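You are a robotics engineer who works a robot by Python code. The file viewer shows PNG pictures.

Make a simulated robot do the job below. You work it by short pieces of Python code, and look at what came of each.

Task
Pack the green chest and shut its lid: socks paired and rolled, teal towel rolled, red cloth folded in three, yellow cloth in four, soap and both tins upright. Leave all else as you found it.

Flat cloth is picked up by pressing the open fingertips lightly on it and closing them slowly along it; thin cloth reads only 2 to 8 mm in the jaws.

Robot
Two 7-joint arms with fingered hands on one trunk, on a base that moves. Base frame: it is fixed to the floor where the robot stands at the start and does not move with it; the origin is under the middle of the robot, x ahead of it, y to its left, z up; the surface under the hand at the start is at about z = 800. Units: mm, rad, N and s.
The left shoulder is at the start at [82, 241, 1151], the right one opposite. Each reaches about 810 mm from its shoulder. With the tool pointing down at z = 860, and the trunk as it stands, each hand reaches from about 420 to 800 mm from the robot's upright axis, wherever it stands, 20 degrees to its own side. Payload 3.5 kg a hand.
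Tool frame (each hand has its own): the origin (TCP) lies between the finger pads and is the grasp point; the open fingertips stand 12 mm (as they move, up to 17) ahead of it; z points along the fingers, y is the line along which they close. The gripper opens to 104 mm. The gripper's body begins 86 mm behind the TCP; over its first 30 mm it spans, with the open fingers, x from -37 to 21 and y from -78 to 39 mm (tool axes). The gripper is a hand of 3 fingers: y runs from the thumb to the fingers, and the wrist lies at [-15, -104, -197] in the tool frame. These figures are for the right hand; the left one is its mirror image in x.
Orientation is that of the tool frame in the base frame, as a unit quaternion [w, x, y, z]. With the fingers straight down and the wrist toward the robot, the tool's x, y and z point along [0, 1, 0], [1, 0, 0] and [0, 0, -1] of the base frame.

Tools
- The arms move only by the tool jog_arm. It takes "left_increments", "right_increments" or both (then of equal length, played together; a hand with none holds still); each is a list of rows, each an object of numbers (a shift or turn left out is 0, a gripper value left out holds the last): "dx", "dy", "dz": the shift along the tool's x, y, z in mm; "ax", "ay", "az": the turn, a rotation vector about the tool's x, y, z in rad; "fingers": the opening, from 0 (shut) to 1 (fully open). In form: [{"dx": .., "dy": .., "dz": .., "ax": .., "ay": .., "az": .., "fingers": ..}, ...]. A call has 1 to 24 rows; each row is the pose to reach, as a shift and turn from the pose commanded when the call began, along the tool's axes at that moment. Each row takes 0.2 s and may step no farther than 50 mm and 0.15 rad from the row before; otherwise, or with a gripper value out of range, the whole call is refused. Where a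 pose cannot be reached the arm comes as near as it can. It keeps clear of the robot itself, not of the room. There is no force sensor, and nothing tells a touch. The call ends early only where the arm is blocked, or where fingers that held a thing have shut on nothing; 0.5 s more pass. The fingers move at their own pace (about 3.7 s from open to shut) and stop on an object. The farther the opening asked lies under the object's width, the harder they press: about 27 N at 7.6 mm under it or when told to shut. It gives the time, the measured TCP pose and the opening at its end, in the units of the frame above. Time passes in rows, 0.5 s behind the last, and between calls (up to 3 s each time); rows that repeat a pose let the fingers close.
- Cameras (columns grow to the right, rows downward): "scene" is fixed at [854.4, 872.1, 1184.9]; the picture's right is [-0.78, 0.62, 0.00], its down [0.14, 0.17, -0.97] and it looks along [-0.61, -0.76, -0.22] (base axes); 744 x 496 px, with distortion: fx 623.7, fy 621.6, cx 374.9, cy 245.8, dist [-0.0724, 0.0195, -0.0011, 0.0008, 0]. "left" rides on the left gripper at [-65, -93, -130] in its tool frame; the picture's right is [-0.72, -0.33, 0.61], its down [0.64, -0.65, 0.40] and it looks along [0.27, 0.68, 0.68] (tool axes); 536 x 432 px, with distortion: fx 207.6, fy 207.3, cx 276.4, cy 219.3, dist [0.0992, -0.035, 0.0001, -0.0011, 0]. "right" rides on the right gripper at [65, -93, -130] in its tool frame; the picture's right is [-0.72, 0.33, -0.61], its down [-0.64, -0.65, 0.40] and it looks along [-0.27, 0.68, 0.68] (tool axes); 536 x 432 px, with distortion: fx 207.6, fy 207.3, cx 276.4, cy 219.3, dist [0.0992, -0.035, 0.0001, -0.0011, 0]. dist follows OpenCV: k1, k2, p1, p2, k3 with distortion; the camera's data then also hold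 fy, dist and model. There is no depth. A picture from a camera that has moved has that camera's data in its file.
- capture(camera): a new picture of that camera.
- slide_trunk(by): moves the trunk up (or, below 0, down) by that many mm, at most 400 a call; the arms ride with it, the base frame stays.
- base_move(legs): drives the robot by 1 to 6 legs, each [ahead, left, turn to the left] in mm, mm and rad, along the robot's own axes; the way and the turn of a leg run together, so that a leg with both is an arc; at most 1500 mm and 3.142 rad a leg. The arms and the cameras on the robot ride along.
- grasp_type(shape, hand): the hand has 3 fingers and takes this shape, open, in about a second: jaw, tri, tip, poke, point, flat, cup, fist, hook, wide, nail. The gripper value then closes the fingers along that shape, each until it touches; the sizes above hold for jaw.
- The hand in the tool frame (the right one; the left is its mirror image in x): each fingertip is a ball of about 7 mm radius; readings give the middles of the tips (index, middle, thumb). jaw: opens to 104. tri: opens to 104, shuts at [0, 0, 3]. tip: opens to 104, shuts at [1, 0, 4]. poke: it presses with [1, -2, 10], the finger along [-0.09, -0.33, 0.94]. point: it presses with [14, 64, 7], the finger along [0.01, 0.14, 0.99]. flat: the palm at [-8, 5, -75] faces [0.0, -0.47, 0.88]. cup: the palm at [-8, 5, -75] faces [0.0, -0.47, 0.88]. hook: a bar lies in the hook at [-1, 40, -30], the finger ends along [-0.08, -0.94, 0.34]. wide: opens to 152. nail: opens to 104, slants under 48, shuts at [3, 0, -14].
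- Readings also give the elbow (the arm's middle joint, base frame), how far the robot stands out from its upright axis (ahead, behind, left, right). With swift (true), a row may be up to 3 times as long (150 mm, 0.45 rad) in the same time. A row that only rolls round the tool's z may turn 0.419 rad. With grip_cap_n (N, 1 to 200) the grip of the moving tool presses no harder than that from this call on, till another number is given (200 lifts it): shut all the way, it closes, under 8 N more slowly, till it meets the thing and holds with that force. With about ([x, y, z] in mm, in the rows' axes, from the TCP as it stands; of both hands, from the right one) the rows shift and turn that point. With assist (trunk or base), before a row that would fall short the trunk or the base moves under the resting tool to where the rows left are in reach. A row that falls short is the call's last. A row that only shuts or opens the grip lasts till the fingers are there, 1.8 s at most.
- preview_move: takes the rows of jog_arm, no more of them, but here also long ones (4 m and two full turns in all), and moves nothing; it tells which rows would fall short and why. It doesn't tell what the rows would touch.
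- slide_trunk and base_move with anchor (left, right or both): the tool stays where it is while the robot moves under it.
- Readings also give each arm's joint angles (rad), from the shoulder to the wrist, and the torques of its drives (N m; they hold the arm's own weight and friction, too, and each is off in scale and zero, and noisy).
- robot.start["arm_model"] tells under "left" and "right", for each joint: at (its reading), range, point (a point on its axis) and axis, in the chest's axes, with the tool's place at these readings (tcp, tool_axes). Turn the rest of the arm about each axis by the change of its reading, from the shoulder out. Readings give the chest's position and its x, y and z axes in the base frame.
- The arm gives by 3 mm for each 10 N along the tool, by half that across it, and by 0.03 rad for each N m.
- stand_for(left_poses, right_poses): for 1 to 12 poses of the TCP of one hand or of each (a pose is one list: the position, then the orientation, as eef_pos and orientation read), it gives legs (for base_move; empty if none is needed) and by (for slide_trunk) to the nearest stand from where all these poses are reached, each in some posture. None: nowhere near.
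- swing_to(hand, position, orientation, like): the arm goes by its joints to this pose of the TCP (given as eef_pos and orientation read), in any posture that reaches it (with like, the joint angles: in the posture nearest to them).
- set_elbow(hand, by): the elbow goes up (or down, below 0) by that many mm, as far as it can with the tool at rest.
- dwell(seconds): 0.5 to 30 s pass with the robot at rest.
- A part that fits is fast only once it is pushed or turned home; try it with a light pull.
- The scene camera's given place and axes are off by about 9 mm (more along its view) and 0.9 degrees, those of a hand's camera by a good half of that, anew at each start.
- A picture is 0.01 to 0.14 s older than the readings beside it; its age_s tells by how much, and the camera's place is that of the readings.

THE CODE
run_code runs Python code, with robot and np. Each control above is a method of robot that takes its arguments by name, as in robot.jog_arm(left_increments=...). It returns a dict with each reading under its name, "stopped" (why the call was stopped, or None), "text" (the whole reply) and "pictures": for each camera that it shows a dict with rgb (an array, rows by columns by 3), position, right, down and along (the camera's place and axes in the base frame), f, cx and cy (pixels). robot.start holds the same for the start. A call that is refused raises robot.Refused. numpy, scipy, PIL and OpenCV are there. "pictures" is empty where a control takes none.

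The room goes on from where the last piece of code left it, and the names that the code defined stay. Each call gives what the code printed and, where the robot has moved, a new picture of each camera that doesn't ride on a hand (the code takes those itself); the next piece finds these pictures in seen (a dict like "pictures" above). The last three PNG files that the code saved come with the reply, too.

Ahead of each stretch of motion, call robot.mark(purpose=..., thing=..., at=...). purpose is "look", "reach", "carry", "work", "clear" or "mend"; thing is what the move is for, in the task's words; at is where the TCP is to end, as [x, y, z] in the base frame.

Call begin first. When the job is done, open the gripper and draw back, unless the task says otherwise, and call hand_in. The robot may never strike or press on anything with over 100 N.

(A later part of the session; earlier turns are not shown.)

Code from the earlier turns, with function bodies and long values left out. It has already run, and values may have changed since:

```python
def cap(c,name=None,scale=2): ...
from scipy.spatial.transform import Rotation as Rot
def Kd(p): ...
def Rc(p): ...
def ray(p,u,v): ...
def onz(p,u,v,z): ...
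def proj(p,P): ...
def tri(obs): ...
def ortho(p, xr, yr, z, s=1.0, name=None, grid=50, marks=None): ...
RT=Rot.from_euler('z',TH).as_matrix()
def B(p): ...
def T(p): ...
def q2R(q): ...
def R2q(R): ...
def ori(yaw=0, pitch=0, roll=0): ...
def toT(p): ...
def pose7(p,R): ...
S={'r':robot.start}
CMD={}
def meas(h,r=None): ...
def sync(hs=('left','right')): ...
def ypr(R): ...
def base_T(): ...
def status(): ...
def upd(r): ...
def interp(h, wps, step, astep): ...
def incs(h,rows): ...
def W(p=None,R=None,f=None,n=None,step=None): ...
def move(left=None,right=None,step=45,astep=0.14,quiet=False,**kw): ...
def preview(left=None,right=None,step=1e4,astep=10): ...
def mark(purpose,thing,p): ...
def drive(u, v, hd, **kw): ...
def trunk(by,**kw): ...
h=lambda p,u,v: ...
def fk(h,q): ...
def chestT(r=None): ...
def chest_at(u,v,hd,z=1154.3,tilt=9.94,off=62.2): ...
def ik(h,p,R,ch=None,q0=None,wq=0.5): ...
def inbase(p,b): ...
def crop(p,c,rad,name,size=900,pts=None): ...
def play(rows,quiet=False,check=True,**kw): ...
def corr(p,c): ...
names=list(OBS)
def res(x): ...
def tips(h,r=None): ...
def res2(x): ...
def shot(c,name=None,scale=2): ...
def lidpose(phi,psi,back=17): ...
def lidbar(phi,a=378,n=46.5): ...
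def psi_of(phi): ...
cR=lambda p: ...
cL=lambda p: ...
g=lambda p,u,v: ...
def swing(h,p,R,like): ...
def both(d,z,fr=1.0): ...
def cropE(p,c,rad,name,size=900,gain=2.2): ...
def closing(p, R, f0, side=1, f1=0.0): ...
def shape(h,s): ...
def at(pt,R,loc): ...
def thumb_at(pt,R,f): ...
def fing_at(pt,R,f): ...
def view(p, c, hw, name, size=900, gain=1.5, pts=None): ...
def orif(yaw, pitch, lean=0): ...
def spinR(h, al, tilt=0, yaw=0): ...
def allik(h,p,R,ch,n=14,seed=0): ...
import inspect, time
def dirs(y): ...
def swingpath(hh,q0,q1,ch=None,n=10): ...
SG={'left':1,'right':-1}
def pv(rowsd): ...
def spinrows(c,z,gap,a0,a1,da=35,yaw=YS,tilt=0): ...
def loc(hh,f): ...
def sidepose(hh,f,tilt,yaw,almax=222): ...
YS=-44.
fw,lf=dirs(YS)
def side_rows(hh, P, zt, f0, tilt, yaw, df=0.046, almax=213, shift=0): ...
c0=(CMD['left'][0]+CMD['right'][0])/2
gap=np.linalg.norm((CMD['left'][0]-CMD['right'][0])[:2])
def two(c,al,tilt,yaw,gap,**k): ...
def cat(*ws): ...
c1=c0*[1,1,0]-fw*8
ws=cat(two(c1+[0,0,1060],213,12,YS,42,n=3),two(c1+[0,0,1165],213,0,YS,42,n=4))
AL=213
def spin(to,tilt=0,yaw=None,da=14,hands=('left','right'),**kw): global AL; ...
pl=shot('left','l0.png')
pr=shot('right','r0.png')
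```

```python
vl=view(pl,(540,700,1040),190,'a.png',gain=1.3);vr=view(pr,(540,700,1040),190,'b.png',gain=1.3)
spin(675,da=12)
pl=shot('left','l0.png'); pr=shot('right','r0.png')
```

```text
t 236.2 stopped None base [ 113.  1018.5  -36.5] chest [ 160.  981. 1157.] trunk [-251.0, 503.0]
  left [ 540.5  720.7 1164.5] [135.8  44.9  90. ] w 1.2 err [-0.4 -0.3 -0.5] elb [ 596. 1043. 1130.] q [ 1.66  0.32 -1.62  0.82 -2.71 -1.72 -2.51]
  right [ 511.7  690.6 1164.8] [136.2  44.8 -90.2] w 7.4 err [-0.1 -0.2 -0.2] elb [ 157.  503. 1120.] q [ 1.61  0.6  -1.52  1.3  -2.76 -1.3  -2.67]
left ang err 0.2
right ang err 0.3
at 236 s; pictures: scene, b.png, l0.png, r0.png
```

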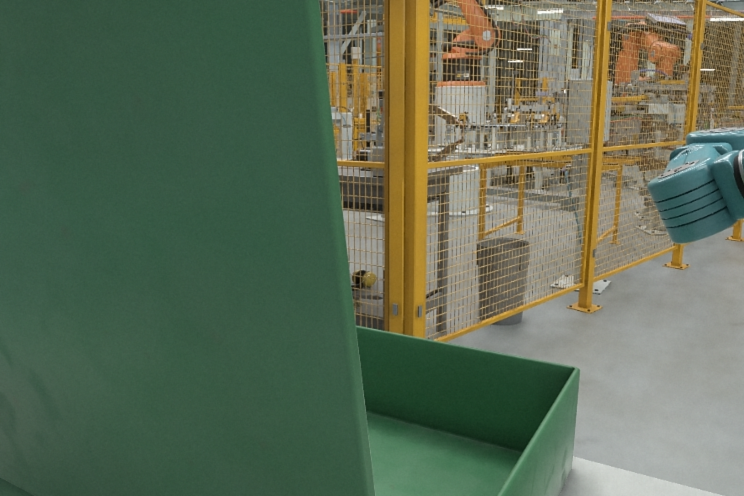

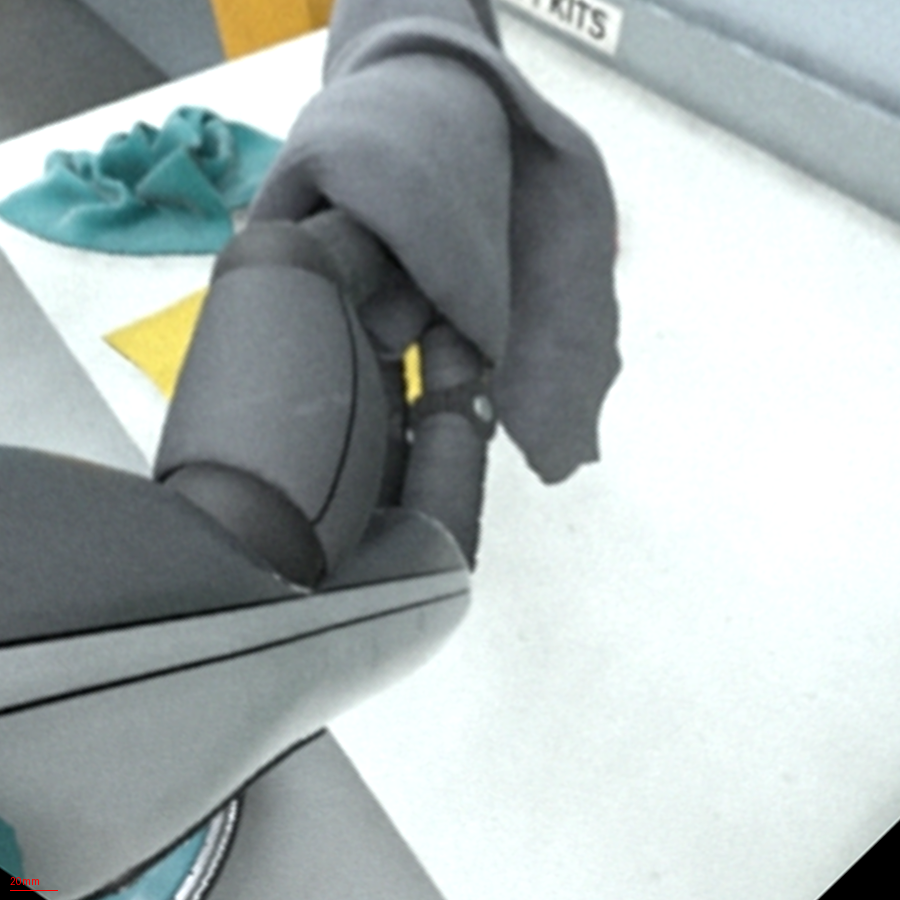

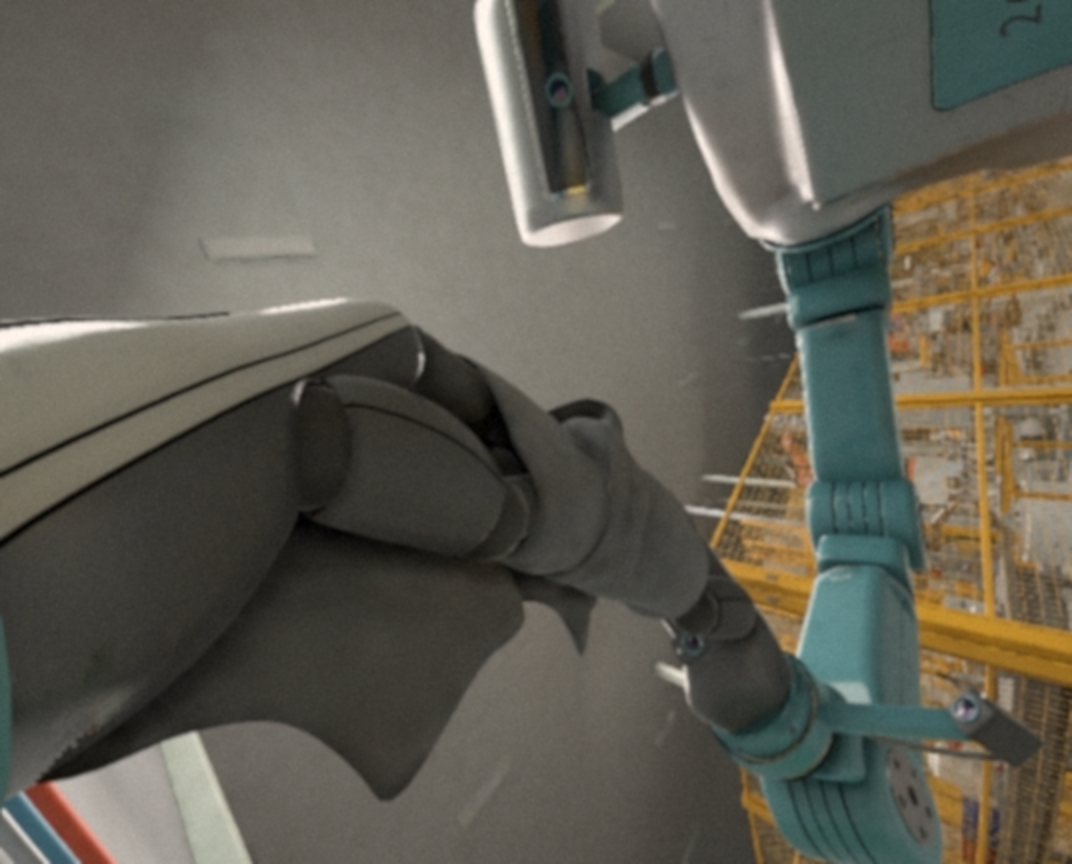

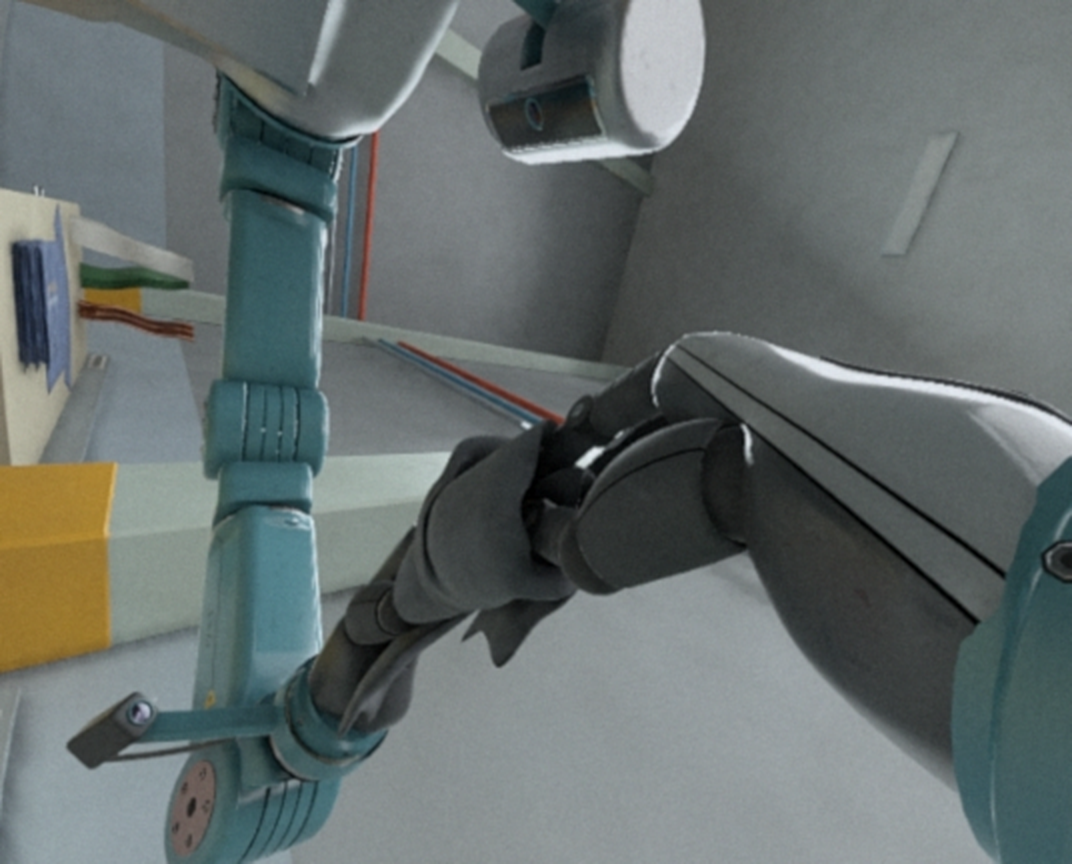

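```python
C=(CMD['left'][0]+CMD['right'][0])/2
def rel(P): d_=np.array(P)-C;return np.round([d_@fw,d_@lf,d_[2]])
print(rel(pl['position']),rel(pr['position']))
for nm,a_,b_ in (('upper toe tip',(582,655),(501,667)),('upper toe 2',(597,600),(463,643)),('lower tip',(387,800),(343,733)),('lower tip b',(387,800),(463,643)),('lower c',(524,615),(501,667)),('lower c2',(524,615),(463,643)),('lower d',(582,655),(463,643))):
    X,e=tri([(pl,a_[0]/2,a_[1]/2),(pr,b_[0]/2,b_[1]/2)]);print(nm,rel(X),e)
vl=view(pl,C+lf*30+[0,0,-20],130,'a.png',gain=2);vr=view(pr,C+lf*30+[0,0,-20],130,'b.png',gain=2)
```

```text
[  25.  143. -112.] [  21. -156. -111.]
upper toe tip [ 48.   2. -18.] [array([-0. ,  0.1]), array([-0. , -0.1])]
upper toe 2 [ 32.  12. -26.] [array([-0.7,  5.9]), array([-0.6, -5.2])]
lower tip [ 60.  93. -50.] [array([ 0.4, -5. ]), array([-0.6,  1.5])]
lower tip b [ 60.  64. -10.] [array([ 12.8, -58.3]), array([-5.9, 26.1])]
lower c [46. 22. -5.] [array([-1. ,  8.7]), array([-0.6, -7.3])]
lower c2 [ 39.  34. -15.] [array([ 0.2, -0.9]), array([0. , 0.7])]
lower d [ 41.  15. -25.] [array([ 0.7, -8.4]), array([0., 7.])]
at 236 s; pictures: a.png, b.png
```

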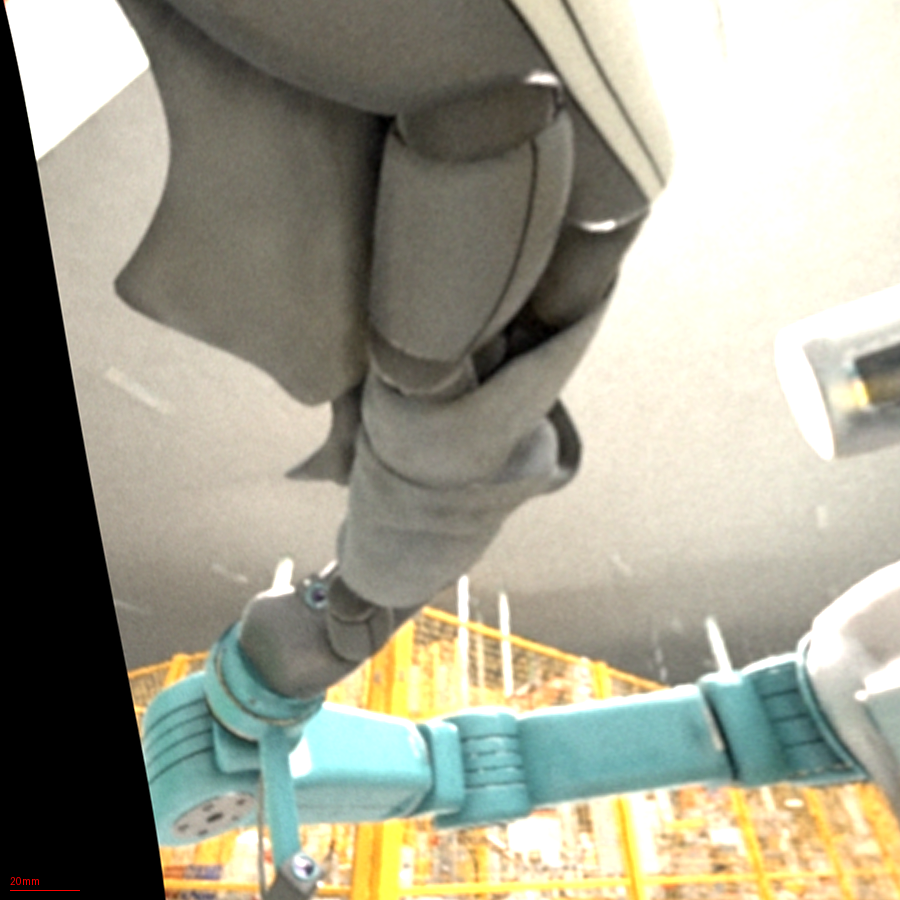

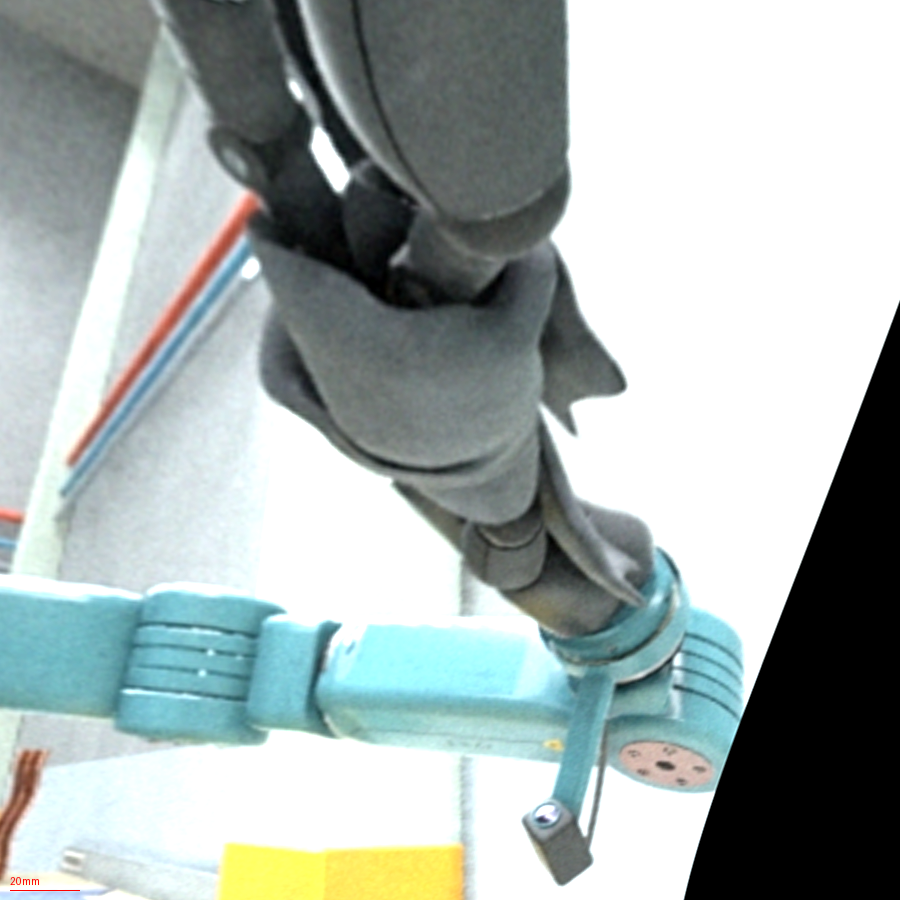

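```python
def twoT(c,al,th,yaw,gap,**k):
    # both hands on one axis, left side raised by th
    f_,l_=dirs(yaw);Q=Rot.from_rotvec(f_*np.radians(th)).as_matrix()
    return {hh:W(np.array(c,float)+Q@l_*SG[hh]*gap/2,Q@spinR(hh,al,0,yaw),**k) for hh in SG}
def pvw(*ws): return pv({hh:[(w[hh]['p'],w[hh]['R']) for w in ws] for hh in SG})
def ikrun(ws,wq=2,hands=('left','right'),ch=None,q0=None):
    for hh in hands:
        q=np.array(q0[hh] if q0 else S['r'][hh+'_joint angles'])
        for w in ws:
            q,e,pts=ik(hh,w[hh]['p'],w[hh]['R'],ch,q,wq=wq)
            print(hh,q.round(2),round(e,1),'elb',pts[3].round(),'wr',pts[5].round(),'cam',(w[hh]['p']+w[hh]['R']@[-65*SG[hh],-93,-130]).round())
C2=C-fw*20+[0,0,-20]
ws=[twoT(C,640,0,YS,42),twoT(C,600,10,YS,42),twoT(C2,560,25,YS,42),twoT(C2,530,42,YS,42),twoT(C2,570,42,YS,42),twoT(C2,610,42,YS,42),twoT(C2,650,42,YS,42),twoT(C2,680,42,YS,42)]
pvw(*ws);ikrun(ws)
```

```text
left hand would fall short: row 6, 7, 8 (row 6: joint 7 at its end (1 is at the shoulder); short by 0.0 mm and 0.314 rad; another posture of the arm reaches the last pose; with assist the robot looks for a place from which the rows are in reach)
left fingertips at the last pose, as now bent (base frame): [[229.0, 865.0, 1159.0], [247.0, 857.0, 1166.0], [240.0, 873.0, 1153.0]]
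right fingertips at the last pose, as now bent (base frame): [[219.0, 845.0, 1134.0], [230.0, 828.0, 1141.0], [231.0, 839.0, 1128.0]]
left [ 1.63  0.52 -1.69  1.22 -2.45 -1.34 -2.22] 0.0 elb [ 614. 1100. 1119.] wr [ 702.  840. 1065.] cam [ 597.  848. 1062.]
left [ 1.81  0.76 -1.82  1.67 -2.2  -0.75 -1.88] 0.0 elb [ 622. 1171. 1163.] wr [ 659.  900. 1106.] cam [ 561.  890. 1144.]
left [ 1.94  0.92 -1.69  2.02 -1.48  0.14 -2.06] 0.2 elb [ 614. 1221. 1192.] wr [ 597.  942. 1192.] cam [ 520.  885. 1235.]
left [ 2.32  0.73 -1.79  1.97 -1.52  0.73 -1.44] 0.0 elb [ 593. 1184. 1281.] wr [ 547.  908. 1293.] cam [ 495.  818. 1306.]
left [ 1.95  0.85 -1.54  1.95 -1.35  0.45 -2.42] 0.1 elb [ 616. 1201. 1201.] wr [ 595.  925. 1242.] cam [ 504.  874. 1253.]
left [ 1.24  0.55 -0.6   1.94 -1.57  0.96 -2.98] 53.8 elb [ 601. 1132. 1046.] wr [ 598.  924. 1233.] cam [ 553.  896. 1198.]
left [ 2.11  0.51 -1.99  1.26 -2.84 -1.24 -1.91] 0.1 elb [ 603. 1107. 1243.] wr [ 704.  847. 1222.] cam [ 620.  874. 1165.]
left [ 2.14  0.29 -2.11  0.93 -2.84 -1.66 -2.3 ] 0.0 elb [ 579. 1046. 1256.] wr [ 715.  801. 1250.] cam [ 662.  833. 1165.]
right [ 1.51  0.71 -1.52  1.56 -2.42 -0.99 -2.47] 0.0 elb [ 123.  492. 1099.] wr [ 399.  526. 1065.] cam [ 387.  631. 1062.]
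right [ 1.33  0.75 -1.44  1.84 -1.85 -0.78 -2.51] 0.0 elb [  99.  496. 1060.] wr [ 361.  591. 1031.] cam [ 355.  676. 1091.]
right [ 1.18  0.75 -1.44  2.07 -1.34 -0.8  -2.44] 0.0 elb [  88.  506. 1029.] wr [ 322.  657. 1008.] cam [ 329.  689. 1108.]
right [ 1.1   0.7  -1.39  2.09 -1.24 -0.75 -1.99] 0.0 elb [  92.  516. 1010.] wr [ 322.  675. 1001.] cam [ 339.  656. 1104.]
right [ 1.05  0.51 -1.41  1.81 -1.68 -1.11 -2.27] 0.0 elb [132. 549. 980.] wr [370. 692. 950.] cam [ 348.  713. 1051.]
right [ 1.09  0.35 -1.4   1.44 -2.05 -1.44 -2.52] 0.0 elb [175. 573. 980.] wr [432. 668. 922.] cam [397. 735. 996.]
right [ 1.19  0.26 -1.38  1.1  -2.37 -1.71 -2.85] 0.0 elb [ 209.  584. 1001.] wr [478. 613. 930.] cam [464. 712. 962.]
right [ 1.16  0.18 -1.05  0.9  -2.84 -1.78 -2.98] 13.8 elb [222. 598. 999.] wr [497. 563. 959.] cam [506. 671. 963.]
at 236 s; pictures: scene
```

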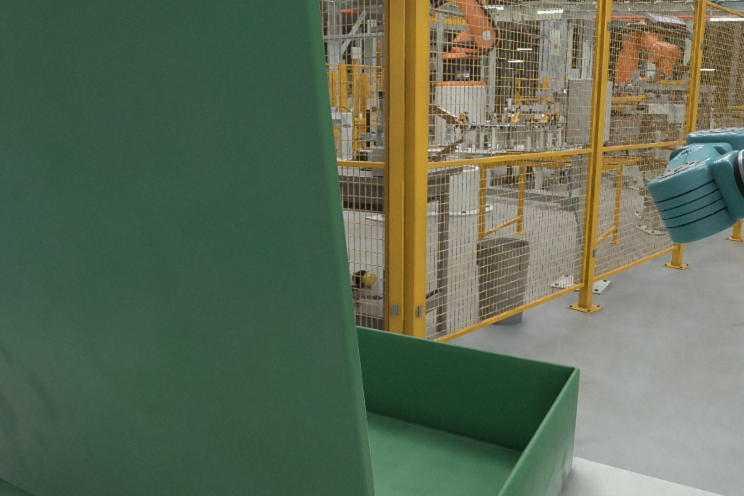

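```python
import io,contextlib
def pvt(ws,hands=('left','right')):
    a_={hh+'_increments':incs(hh,[(w[hh]['p'],w[hh]['R'],None) for w in ws]) for hh in hands}
    t=robot.preview_move(**a_)['text'];return ' | '.join(l[:110] for l in t.split('\n') if 'fingertips' not in l)
for dz,df in ((-45,-15),(-45,10),(0,0)):
  for alb,th in ((540,30),(540,40),(560,35),(560,42),(580,42)):
    C2=C+fw*df+[0,0,dz]
    ws=[twoT(C,640,0,YS,42),twoT((C+C2)/2,600,th/3,YS,42),twoT(C2,alb,th*.7,YS,42),twoT(C2,alb,th,YS,42)]+[twoT(C2,a_,th,YS,42) for a_ in np.linspace(alb,670,6)[1:]]
    print(dz,df,alb,th,pvt(ws))
```

```text
-45 -15 540 30 left hand would fall short: row 6, 7, 8, 9 (row 6: joint 7 at its end (1 is at the shoulder); short by 0.0 mm 
-45 -15 540 40 left hand would fall short: row 7, 8, 9 (row 7: joint 7 at its end (1 is at the shoulder); short by 0.0 mm and
-45 -15 560 35 every row is in reach
-45 -15 560 42 every row is in reach
-45 -15 580 42 every row is in reach
-45 10 540 30 left hand would fall short: row 6, 7, 8, 9 (row 6: joint 7 at its end (1 is at the shoulder); short by 0.0 mm 
-45 10 540 40 left hand would fall short: row 6, 7, 8, 9 (row 6: joint 7 at its end (1 is at the shoulder); short by 0.0 mm 
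-45 10 560 35 every row is in reach
-45 10 560 42 every row is in reach
-45 10 580 42 every row is in reach
0 0 540 30 left hand would fall short: row 6, 7, 8, 9 (row 6: joint 7 at its end (1 is at the shoulder); short by 0.0 mm 
0 0 540 40 every row is in reach
0 0 560 35 every row is in reach
0 0 560 42 every row is in reach
0 0 580 42 every row is in reach
at 236 s; pictures: scene
```

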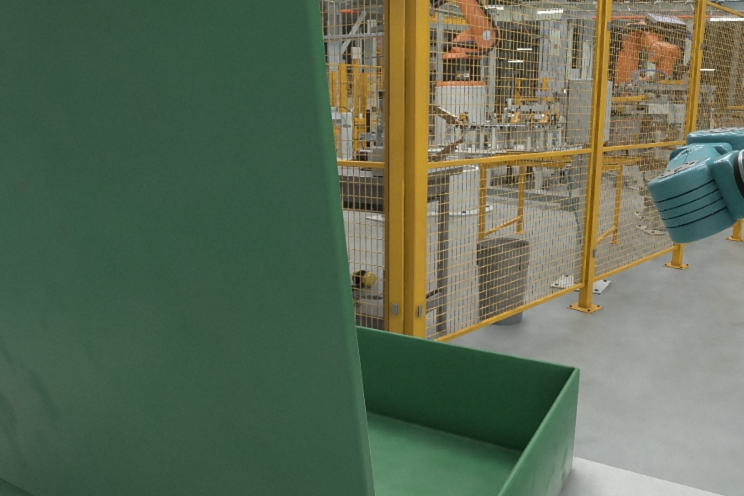

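```python
C2=C+[0,0,-40];TH=42
mark('mend','socks',C2)
ws=[twoT(C,640,0,YS,42),twoT((C+C2)/2,600,14,YS,42),twoT(C2,560,29,YS,42),twoT(C2,560,TH,YS,42)]
move(**cat(*ws),astep=0.14);AL=560
pl=shot('left','l0.png'); pr=shot('right','r0.png')
```

```text
t 240.9 stopped None base [  113.   1018.6 -2423.2] chest [ 160.  981. 1157.] trunk [-251.0, 503.0]
  left [ 536.7  716.8 1139.4] [-57.7  14.9 -46.2] w 1.2 err [-0.4 -0.3  0.3] elb [ 556. 1167. 1342.] q [ 2.61  0.56 -2.45  1.91 -2.11 -0.17 -1.18]
  right [ 515.7  695.2 1111.5] [-57.7  14.9 133.5] w 3.9 err [0.2 0.6 0.6] elb [124. 548. 976.] q [ 1.01  0.53 -1.37  1.78 -1.66 -1.   -2.1 ]
at 242 s; pictures: scene, l0.png, r0.png
```

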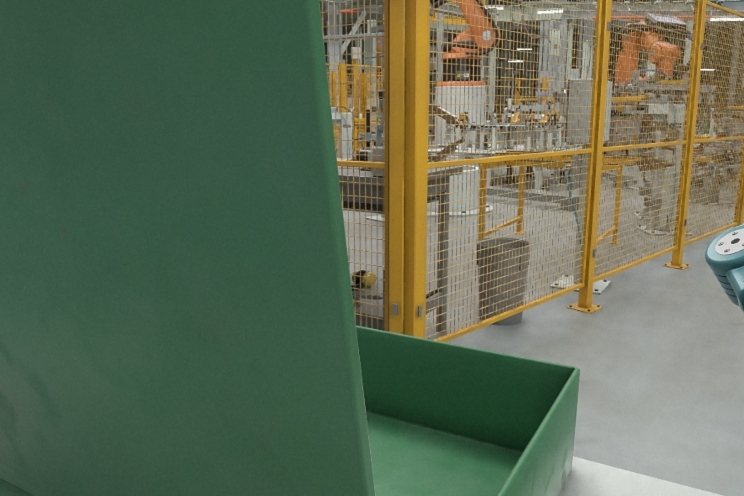

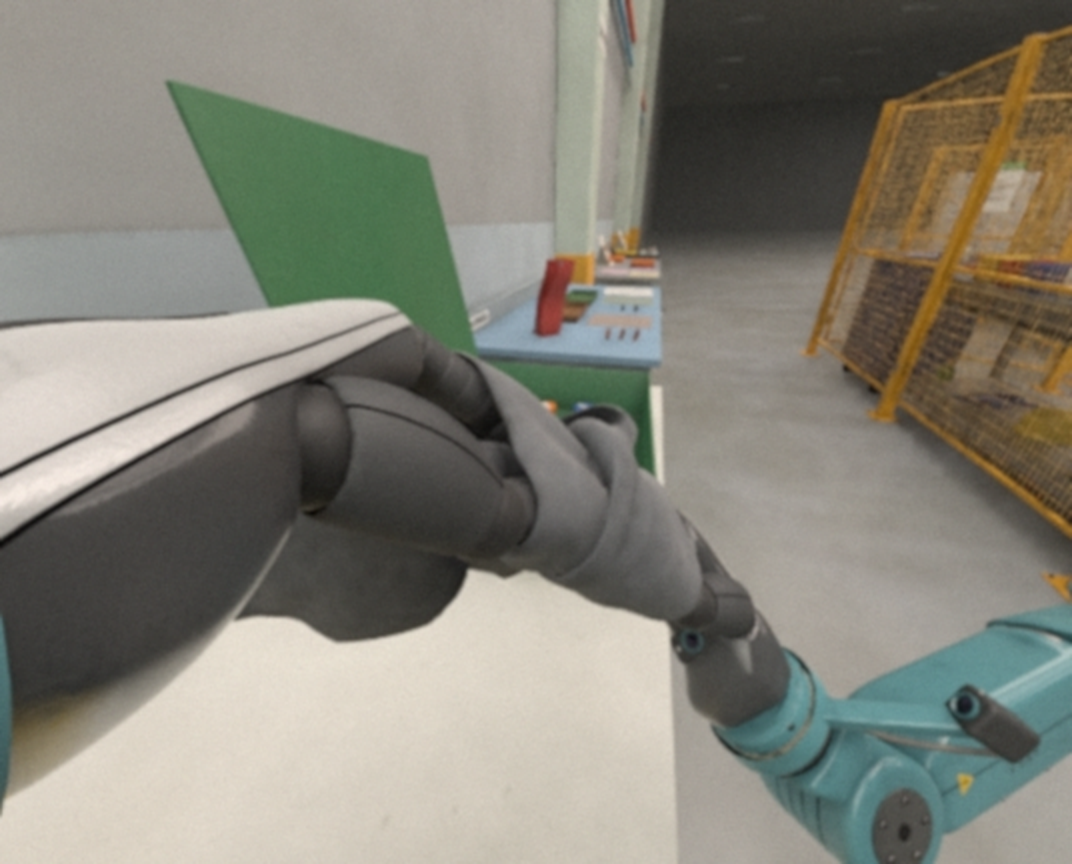

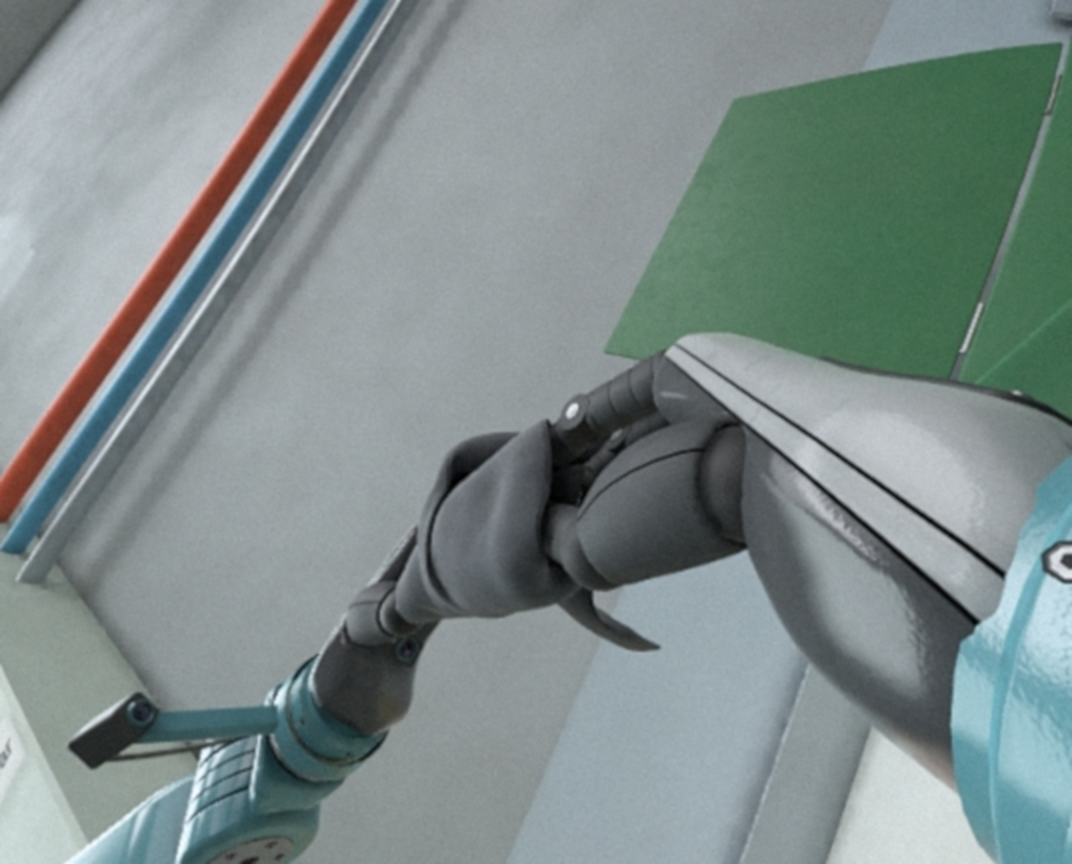

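```python
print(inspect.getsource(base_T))
TH=float(np.arctan2(RT[1,0],RT[0,0]));print(TH,base_T())
import types
for k,v in list(globals().items()):
    if isinstance(v,types.FunctionType) and v.__code__.co_filename.startswith('code'):
        def names(co):
            s_=set(co.co_names)
            for cc in co.co_consts:
                if isinstance(cc,types.CodeType): s_|=names(cc)
            return s_
        gl=[n for n in names(v.__code__) if n in globals() and not callable(globals()[n]) and not isinstance(globals()[n],types.ModuleType) and n not in('robot',)]
        if gl: print(k,gl)
TILT=42
vl=view(pl,C2+[0,0,-20],130,'a.png',gain=1.5);vr=view(pr,C2+[0,0,-20],130,'b.png',gain=1.5)
```

```text
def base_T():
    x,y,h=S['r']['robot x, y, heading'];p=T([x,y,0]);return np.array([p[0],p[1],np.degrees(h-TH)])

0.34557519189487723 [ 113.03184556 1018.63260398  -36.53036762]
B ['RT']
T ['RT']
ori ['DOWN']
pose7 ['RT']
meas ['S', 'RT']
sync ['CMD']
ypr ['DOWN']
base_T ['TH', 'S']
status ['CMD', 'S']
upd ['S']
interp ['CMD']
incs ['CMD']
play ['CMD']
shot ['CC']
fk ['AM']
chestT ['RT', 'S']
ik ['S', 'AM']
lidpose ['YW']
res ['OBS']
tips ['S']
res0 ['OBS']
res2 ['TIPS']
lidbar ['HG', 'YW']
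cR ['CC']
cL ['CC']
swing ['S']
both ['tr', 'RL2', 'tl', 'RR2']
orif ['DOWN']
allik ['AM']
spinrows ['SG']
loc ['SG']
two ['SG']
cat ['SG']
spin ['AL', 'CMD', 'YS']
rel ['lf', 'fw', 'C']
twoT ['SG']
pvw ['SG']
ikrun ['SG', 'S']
at 242 s; pictures: a.png, b.png
```

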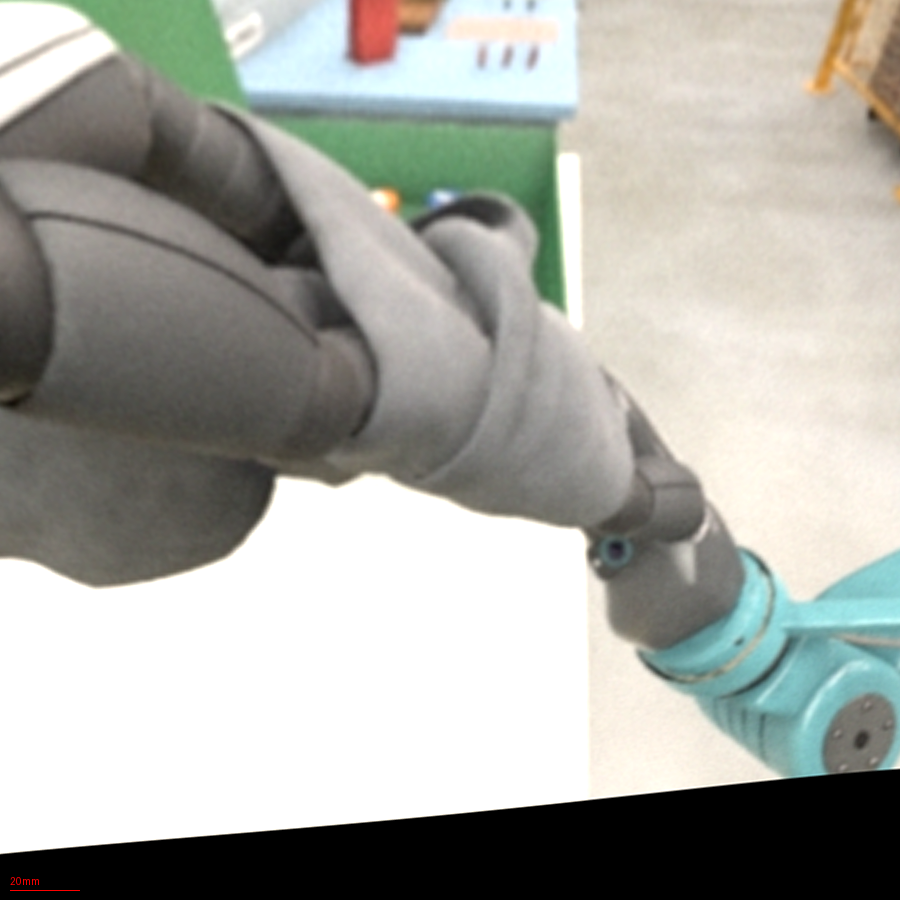

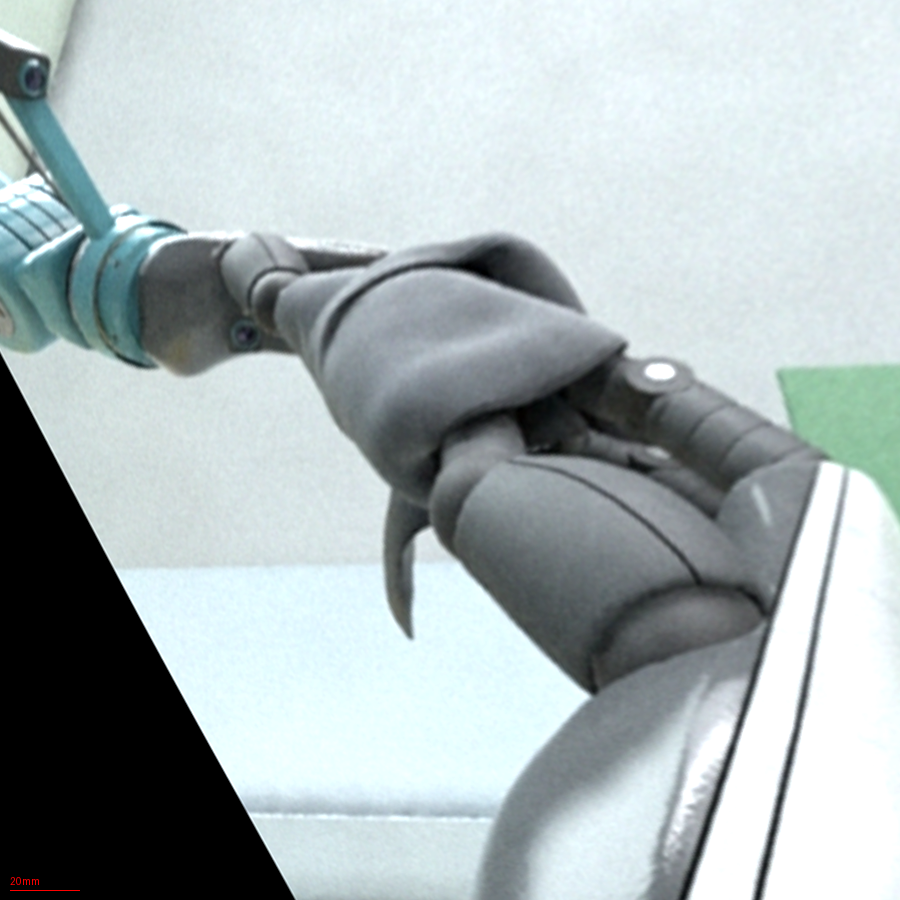

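```python
C3=C2+[0,0,-30]
for th in (52,58,64):
    w=twoT(C3,560,th,YS,42)
    w2={'left':W(w['left']['p']-w['left']['R'][:,2]*130,w['left']['R']),'right':w['right']}
    print(th,pvt([w,w2]))
w=twoT(C3,560,58,YS,42);w2={'left':W(w['left']['p']-w['left']['R'][:,2]*130,w['left']['R']),'right':w['right']}
ikrun([w,w2])
```

```text
52 left hand would fall short: row 2 (row 2: joint 3, 5 at its end (1 is at the shoulder); short by 62.0 mm and 0
58 left hand would fall short: row 2 (row 2: joint 3, 5 at its end (1 is at the shoulder); short by 107.0 mm and 
64 left hand would fall short: row 1, 2 (row 1: joint 3, 5 at its end (1 is at the shoulder); short by 3.0 mm and
left [ 2.73  0.36 -2.55  1.89 -2.71 -0.13 -0.56] 0.2 elb [ 517. 1128. 1381.] wr [ 569.  884. 1253.] cam [ 486.  822. 1239.]
left [ 2.82  0.55 -2.55  1.71 -2.84 -0.46 -0.48] 37.4 elb [ 523. 1189. 1377.] wr [ 632.  935. 1331.] cam [ 534.  871. 1349.]
right [ 0.94  0.31 -1.39  1.48 -1.8  -1.3  -1.85] 0.0 elb [162. 600. 945.] wr [408. 718. 884.] cam [375. 707. 982.]
right [ 0.94  0.31 -1.39  1.48 -1.8  -1.3  -1.85] 0.0 elb [162. 600. 945.] wr [408. 718. 884.] cam [375. 707. 982.]
at 242 s; pictures: scene
```

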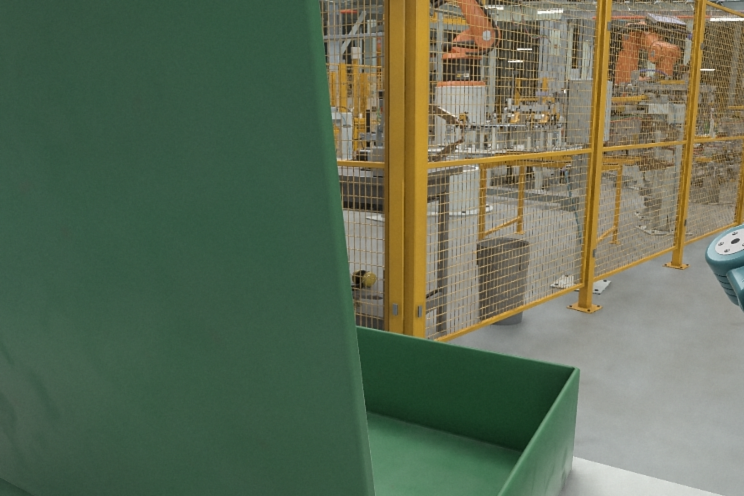

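```python
for cz,th,dl,dr,da in ((0,52,30,90,0),(0,52,50,70,-15),(0,56,20,100,0),(0,48,50,70,-15),(0,56,40,80,-20)):
    w=twoT(C2+[0,0,cz],560,th,YS,42);wl=twoT(C2+[0,0,cz],560+da,th,YS,42)
    w2={'left':W(w['left']['p']-w['left']['R'][:,2]*dl,wl['left']['R']),'right':W(w['right']['p']-w['right']['R'][:,2]*dr,w['right']['R'])}
    print(cz,th,dl,dr,da,pvt([w,w2]));ikrun([w2],hands=('right',))
```

```text
0 52 30 90 0 every row is in reach
right [ 0.91  0.51 -1.44  1.54 -1.85 -1.31 -1.78] 0.0 elb [112. 566. 951.] wr [355. 662. 851.] cam [328. 659. 953.]
0 52 50 70 -15 left hand would fall short: row 2 (row 2: joint 3, 5 at its end (1 is at the shoulder); short by 30.0 mm and 0
right [ 0.92  0.49 -1.43  1.57 -1.83 -1.27 -1.82] 0.0 elb [118. 567. 952.] wr [363. 671. 867.] cam [337. 668. 969.]
0 56 20 100 0 every row is in reach
right [ 0.89  0.44 -1.45  1.45 -1.87 -1.39 -1.71] 0.0 elb [123. 581. 941.] wr [365. 672. 833.] cam [333. 664. 933.]
0 48 50 70 -15 left hand would fall short: row 2 (row 2: joint 3, 5 at its end (1 is at the shoulder); short by 19.0 mm and 0
right [ 0.94  0.55 -1.43  1.64 -1.81 -1.21 -1.86] 0.0 elb [105. 554. 961.] wr [351. 658. 877.] cam [330. 660. 980.]
0 56 40 80 -20 left hand would fall short: row 2 (row 2: joint 3, 5 at its end (1 is at the shoulder); short by 34.0 mm and 0
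right [ 0.9   0.43 -1.43  1.49 -1.85 -1.35 -1.76] 0.0 elb [128. 580. 944.] wr [372. 680. 850.] cam [341. 672. 950.]
at 242 s; pictures: scene
```

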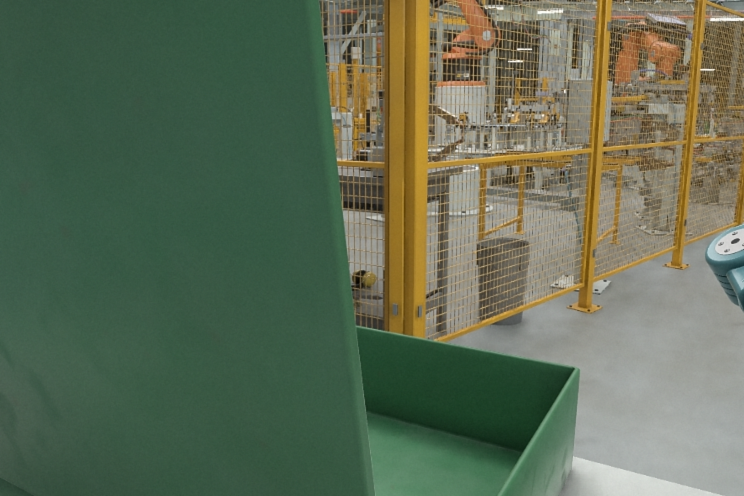

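```python
C3=C2+[45,-15,15];TILT=52
w=twoT(C3,560,TILT,YS,42)
def apart(w,dl,dr,**k): return {'left':W(w['left']['p']-w['left']['R'][:,2]*dl,w['left']['R'],**k),'right':W(w['right']['p']-w['right']['R'][:,2]*dr,w['right']['R'],**k)}
t=pvt([w,apart(w,15,100)]);print(t);ikrun([apart(w,15,100)])
assert 'fall short' not in t
mark('mend','socks',w['right']['p'])
w1=apart(w,5,45,n=4)
move(left=[w['left']|{'n':3},W(f=0.14,n=4),w1['left']],right=[w['right']|{'n':3},W(n=4),w1['right']])
pl=shot('left','l0.png'); pr=shot('right','r0.png')
```

```text
every row is in reach
left [ 2.69  0.41 -2.55  1.63 -2.8  -0.38 -0.46] 0.1 elb [ 530. 1136. 1370.] wr [ 632.  887. 1293.] cam [ 547.  824. 1289.]
right [ 0.98  0.42 -1.43  1.36 -1.83 -1.28 -1.68] 0.0 elb [144. 573. 959.] wr [396. 643. 859.] cam [369. 639. 960.]
t 245.5 stopped None base [ 113.  1018.5  -36.5] chest [ 160.  981. 1158.] trunk [-251.0, 503.0]
  left [ 582.3  702.5 1160.7] [-60.   11.9 -36.1] w 12.1 err [-0.2  0.1  0.2] elb [ 526. 1128. 1372.] q [ 2.69  0.38 -2.57  1.65 -2.71 -0.36 -0.53]
  right [ 542.4  661.8 1087.5] [-59.9  12.3 143.4] w 3.9 err [-0.7  0.1 -0.5] elb [160. 577. 965.] q [ 1.02  0.37 -1.37  1.44 -1.78 -1.17 -1.8 ]
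at 246 s; pictures: scene, l0.png, r0.png
```

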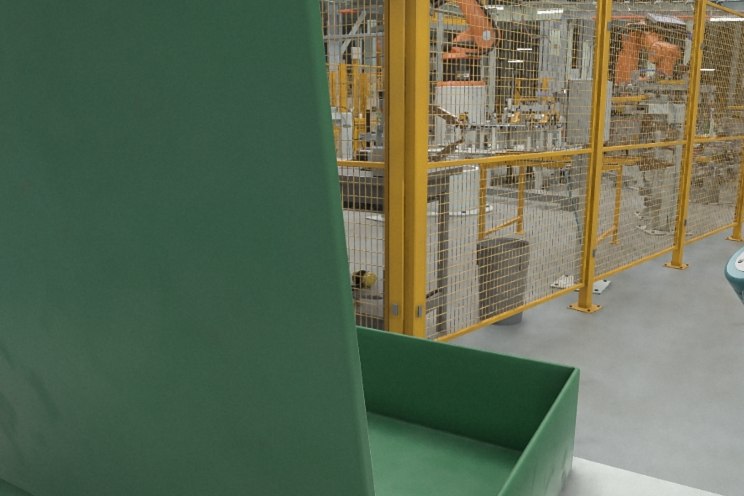

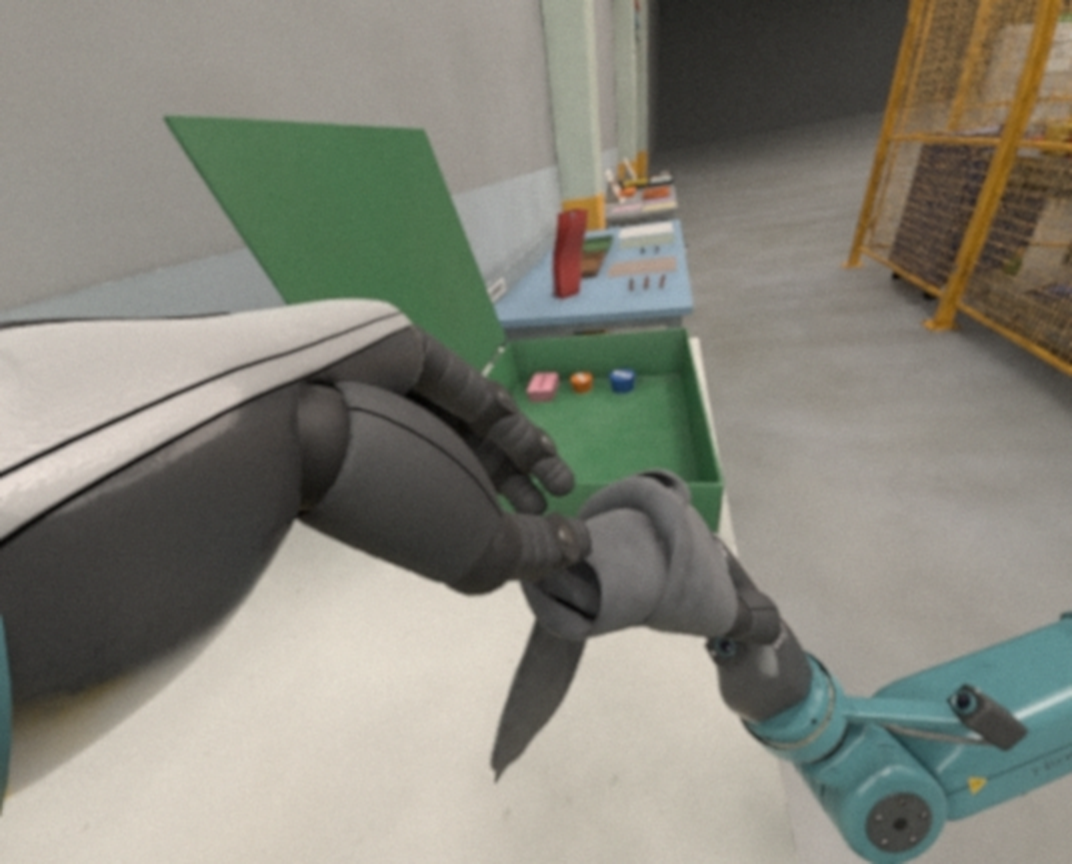

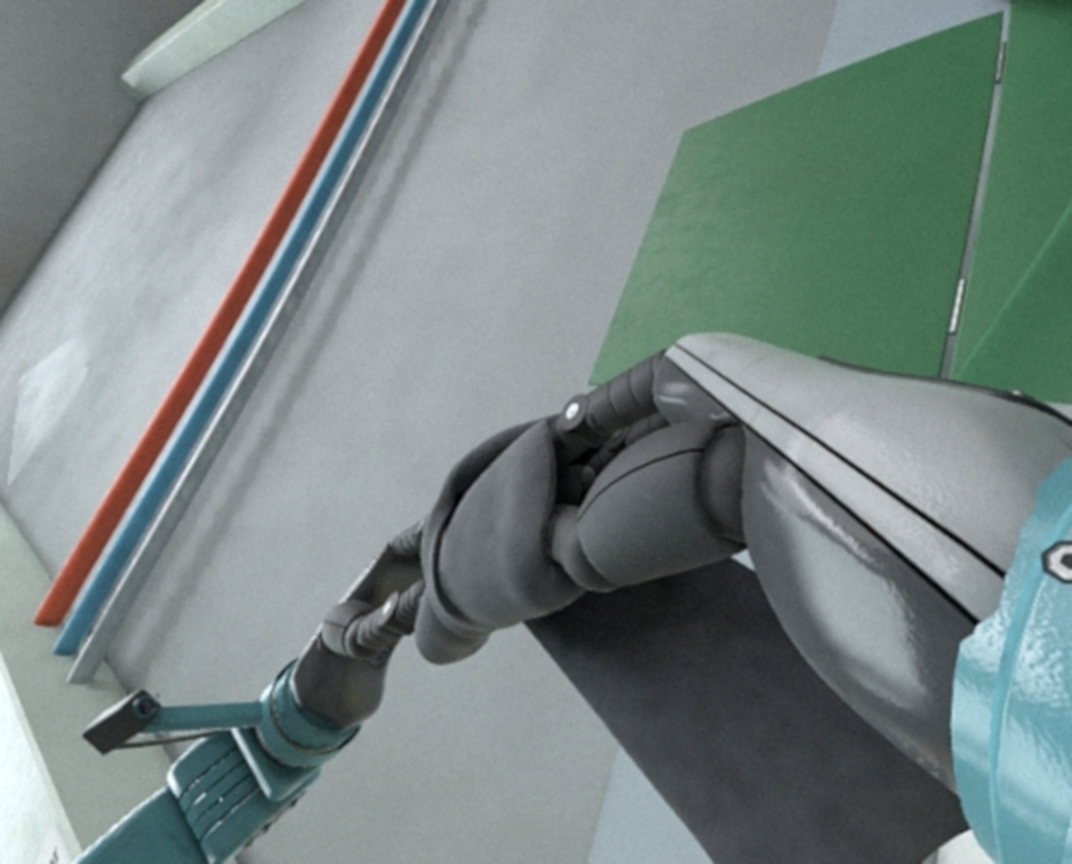

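```python
def oneT(hh,p,al,th,yaw,**k):
    f_,l_=dirs(yaw);Q=Rot.from_rotvec(f_*np.radians(th)).as_matrix()
    return W(np.array(p,float),Q@spinR(hh,al,0,yaw),**k)
PRt=CMD['right'][0].copy()
# toe height estimate
o=np.array(pl['position']);rr=ray(pl,497/2,780/2)
for t_ in range(250,460,30): print(t_,np.round([(o+rr*t_-PRt)@fw,(o+rr*t_-PRt)@lf,(o+rr*t_-PRt)[2]]))
P2=PRt-fw*25+[0,0,10]
for end in (680,690,700,710):
    ws=[{'right':oneT('right',PRt,560,30,YS)},{'right':oneT('right',P2,580,14,YS)}]+[{'right':oneT('right',P2,a_,14,YS)} for a_ in np.linspace(600,end,5)]
    print(end,pvt(ws,('right',)))
ikrun(ws,hands=('right',))
```

```text
250 [-15. 116. -45.]
280 [ -4. 116. -73.]
310 [   8.  117. -101.]
340 [  19.  117. -128.]
370 [  31.  118. -156.]
400 [  43.  118. -184.]
430 [  54.  119. -211.]
680 every row is in reach
690 every row is in reach
700 right hand would fall short: row 7 (row 7: joint 5, 7 at its end (1 is at the shoulder); short by 1.0 mm and 0
710 right hand would fall short: row 7 (row 7: joint 5, 7 at its end (1 is at the shoulder); short by 1.0 mm and 0
right [ 1.11  0.61 -1.41  1.68 -1.68 -0.85 -2.03] 0.0 elb [ 117.  529. 1001.] wr [375. 621. 946.] cam [ 376.  646. 1048.]
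right [ 1.16  0.71 -1.41  1.79 -1.78 -0.76 -2.34] 0.0 elb [  95.  511. 1022.] wr [355. 604. 974.] cam [ 358.  669. 1057.]
right [ 1.19  0.64 -1.46  1.61 -2.04 -0.97 -2.37] 0.0 elb [ 117.  517. 1022.] wr [381. 586. 955.] cam [ 372.  668. 1020.]
right [ 1.25  0.54 -1.48  1.34 -2.31 -1.24 -2.49] 0.0 elb [ 150.  528. 1028.] wr [417. 552. 948.] cam [403. 652. 979.]
right [ 1.33  0.44 -1.49  1.09 -2.54 -1.48 -2.68] 0.0 elb [ 181.  537. 1043.] wr [449. 517. 965.] cam [442. 621. 958.]
right [ 1.42  0.39 -1.5   0.92 -2.77 -1.64 -2.96] 0.0 elb [ 200.  541. 1066.] wr [ 467.  486. 1000.] cam [480. 583. 962.]
right [ 1.58  0.13 -1.61  0.34 -2.84 -1.99 -2.98] 55.0 elb [ 266.  590. 1105.] wr [ 504.  451. 1059.] cam [509. 546. 989.]
at 249 s; pictures: scene
```

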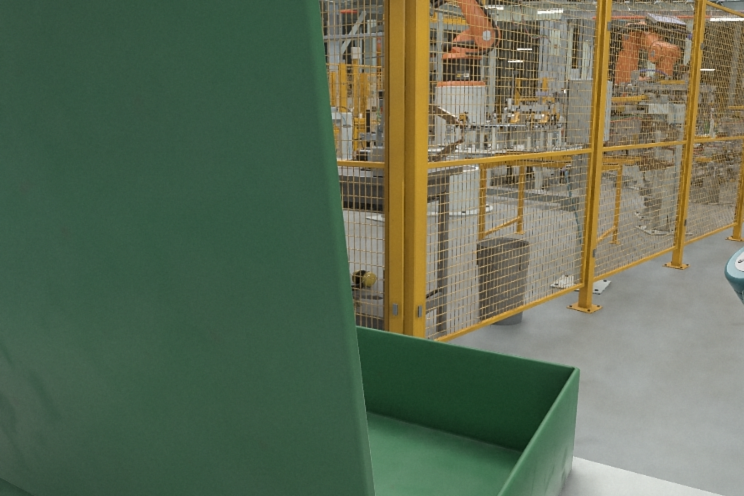

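```python
def relR(P): d_=np.array(P)-PRt;return np.round([d_@fw,d_@lf,d_[2]])
print(relR(pl['position']),relR(pr['position']))
vl=view(pl,PRt+[0,0,-30]+lf*40,170,'a.png',gain=1.4);vr=view(pr,PRt+[0,0,-50]+lf*40,170,'b.png',gain=1.6)
for nm,p_,pts in (('L',pl,[(537,620),(585,640),(497,780),(545,722)]),('R',pr,[(525,625),(620,745),(715,860),(735,560),(960,790)])):
    for x,y in pts:
        o=np.array(p_['position']);rr=ray(p_,x/2,y/2)
        print(nm,x,y,[relR(o+rr*t_).tolist() for t_ in ((200,250,300,350) if nm=='L' else (100,150,200,250))])
```

```text
[-111.  112.  185.] [-111. -106.  -88.]
L 537 620 [[-4.0, 76.0, 20.0], [22.0, 67.0, -21.0], [49.0, 58.0, -62.0], [76.0, 49.0, -103.0]]
L 585 640 [[-21.0, 63.0, 14.0], [2.0, 51.0, -29.0], [24.0, 38.0, -72.0], [47.0, 26.0, -115.0]]
L 497 780 [[-34.0, 115.0, 1.0], [-15.0, 116.0, -45.0], [4.0, 117.0, -91.0], [23.0, 117.0, -138.0]]
L 545 722 [[-31.0, 92.0, 3.0], [-11.0, 87.0, -42.0], [9.0, 82.0, -88.0], [29.0, 77.0, -133.0]]
R 525 625 [[-64.0, -30.0, -43.0], [-41.0, 8.0, -21.0], [-17.0, 46.0, 1.0], [6.0, 84.0, 24.0]]
R 620 745 [[-68.0, -18.0, -68.0], [-47.0, 26.0, -57.0], [-25.0, 70.0, -47.0], [-4.0, 114.0, -37.0]]
R 715 860 [[-73.0, -14.0, -86.0], [-54.0, 33.0, -85.0], [-35.0, 79.0, -84.0], [-15.0, 125.0, -83.0]]
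R 735 560 [[-36.0, -41.0, -79.0], [2.0, -9.0, -74.0], [40.0, 23.0, -69.0], [78.0, 56.0, -64.0]]
R 960 790 [[-53.0, -29.0, -113.0], [-24.0, 10.0, -126.0], [6.0, 49.0, -139.0], [35.0, 87.0, -151.0]]
at 249 s; pictures: a.png, b.png
```

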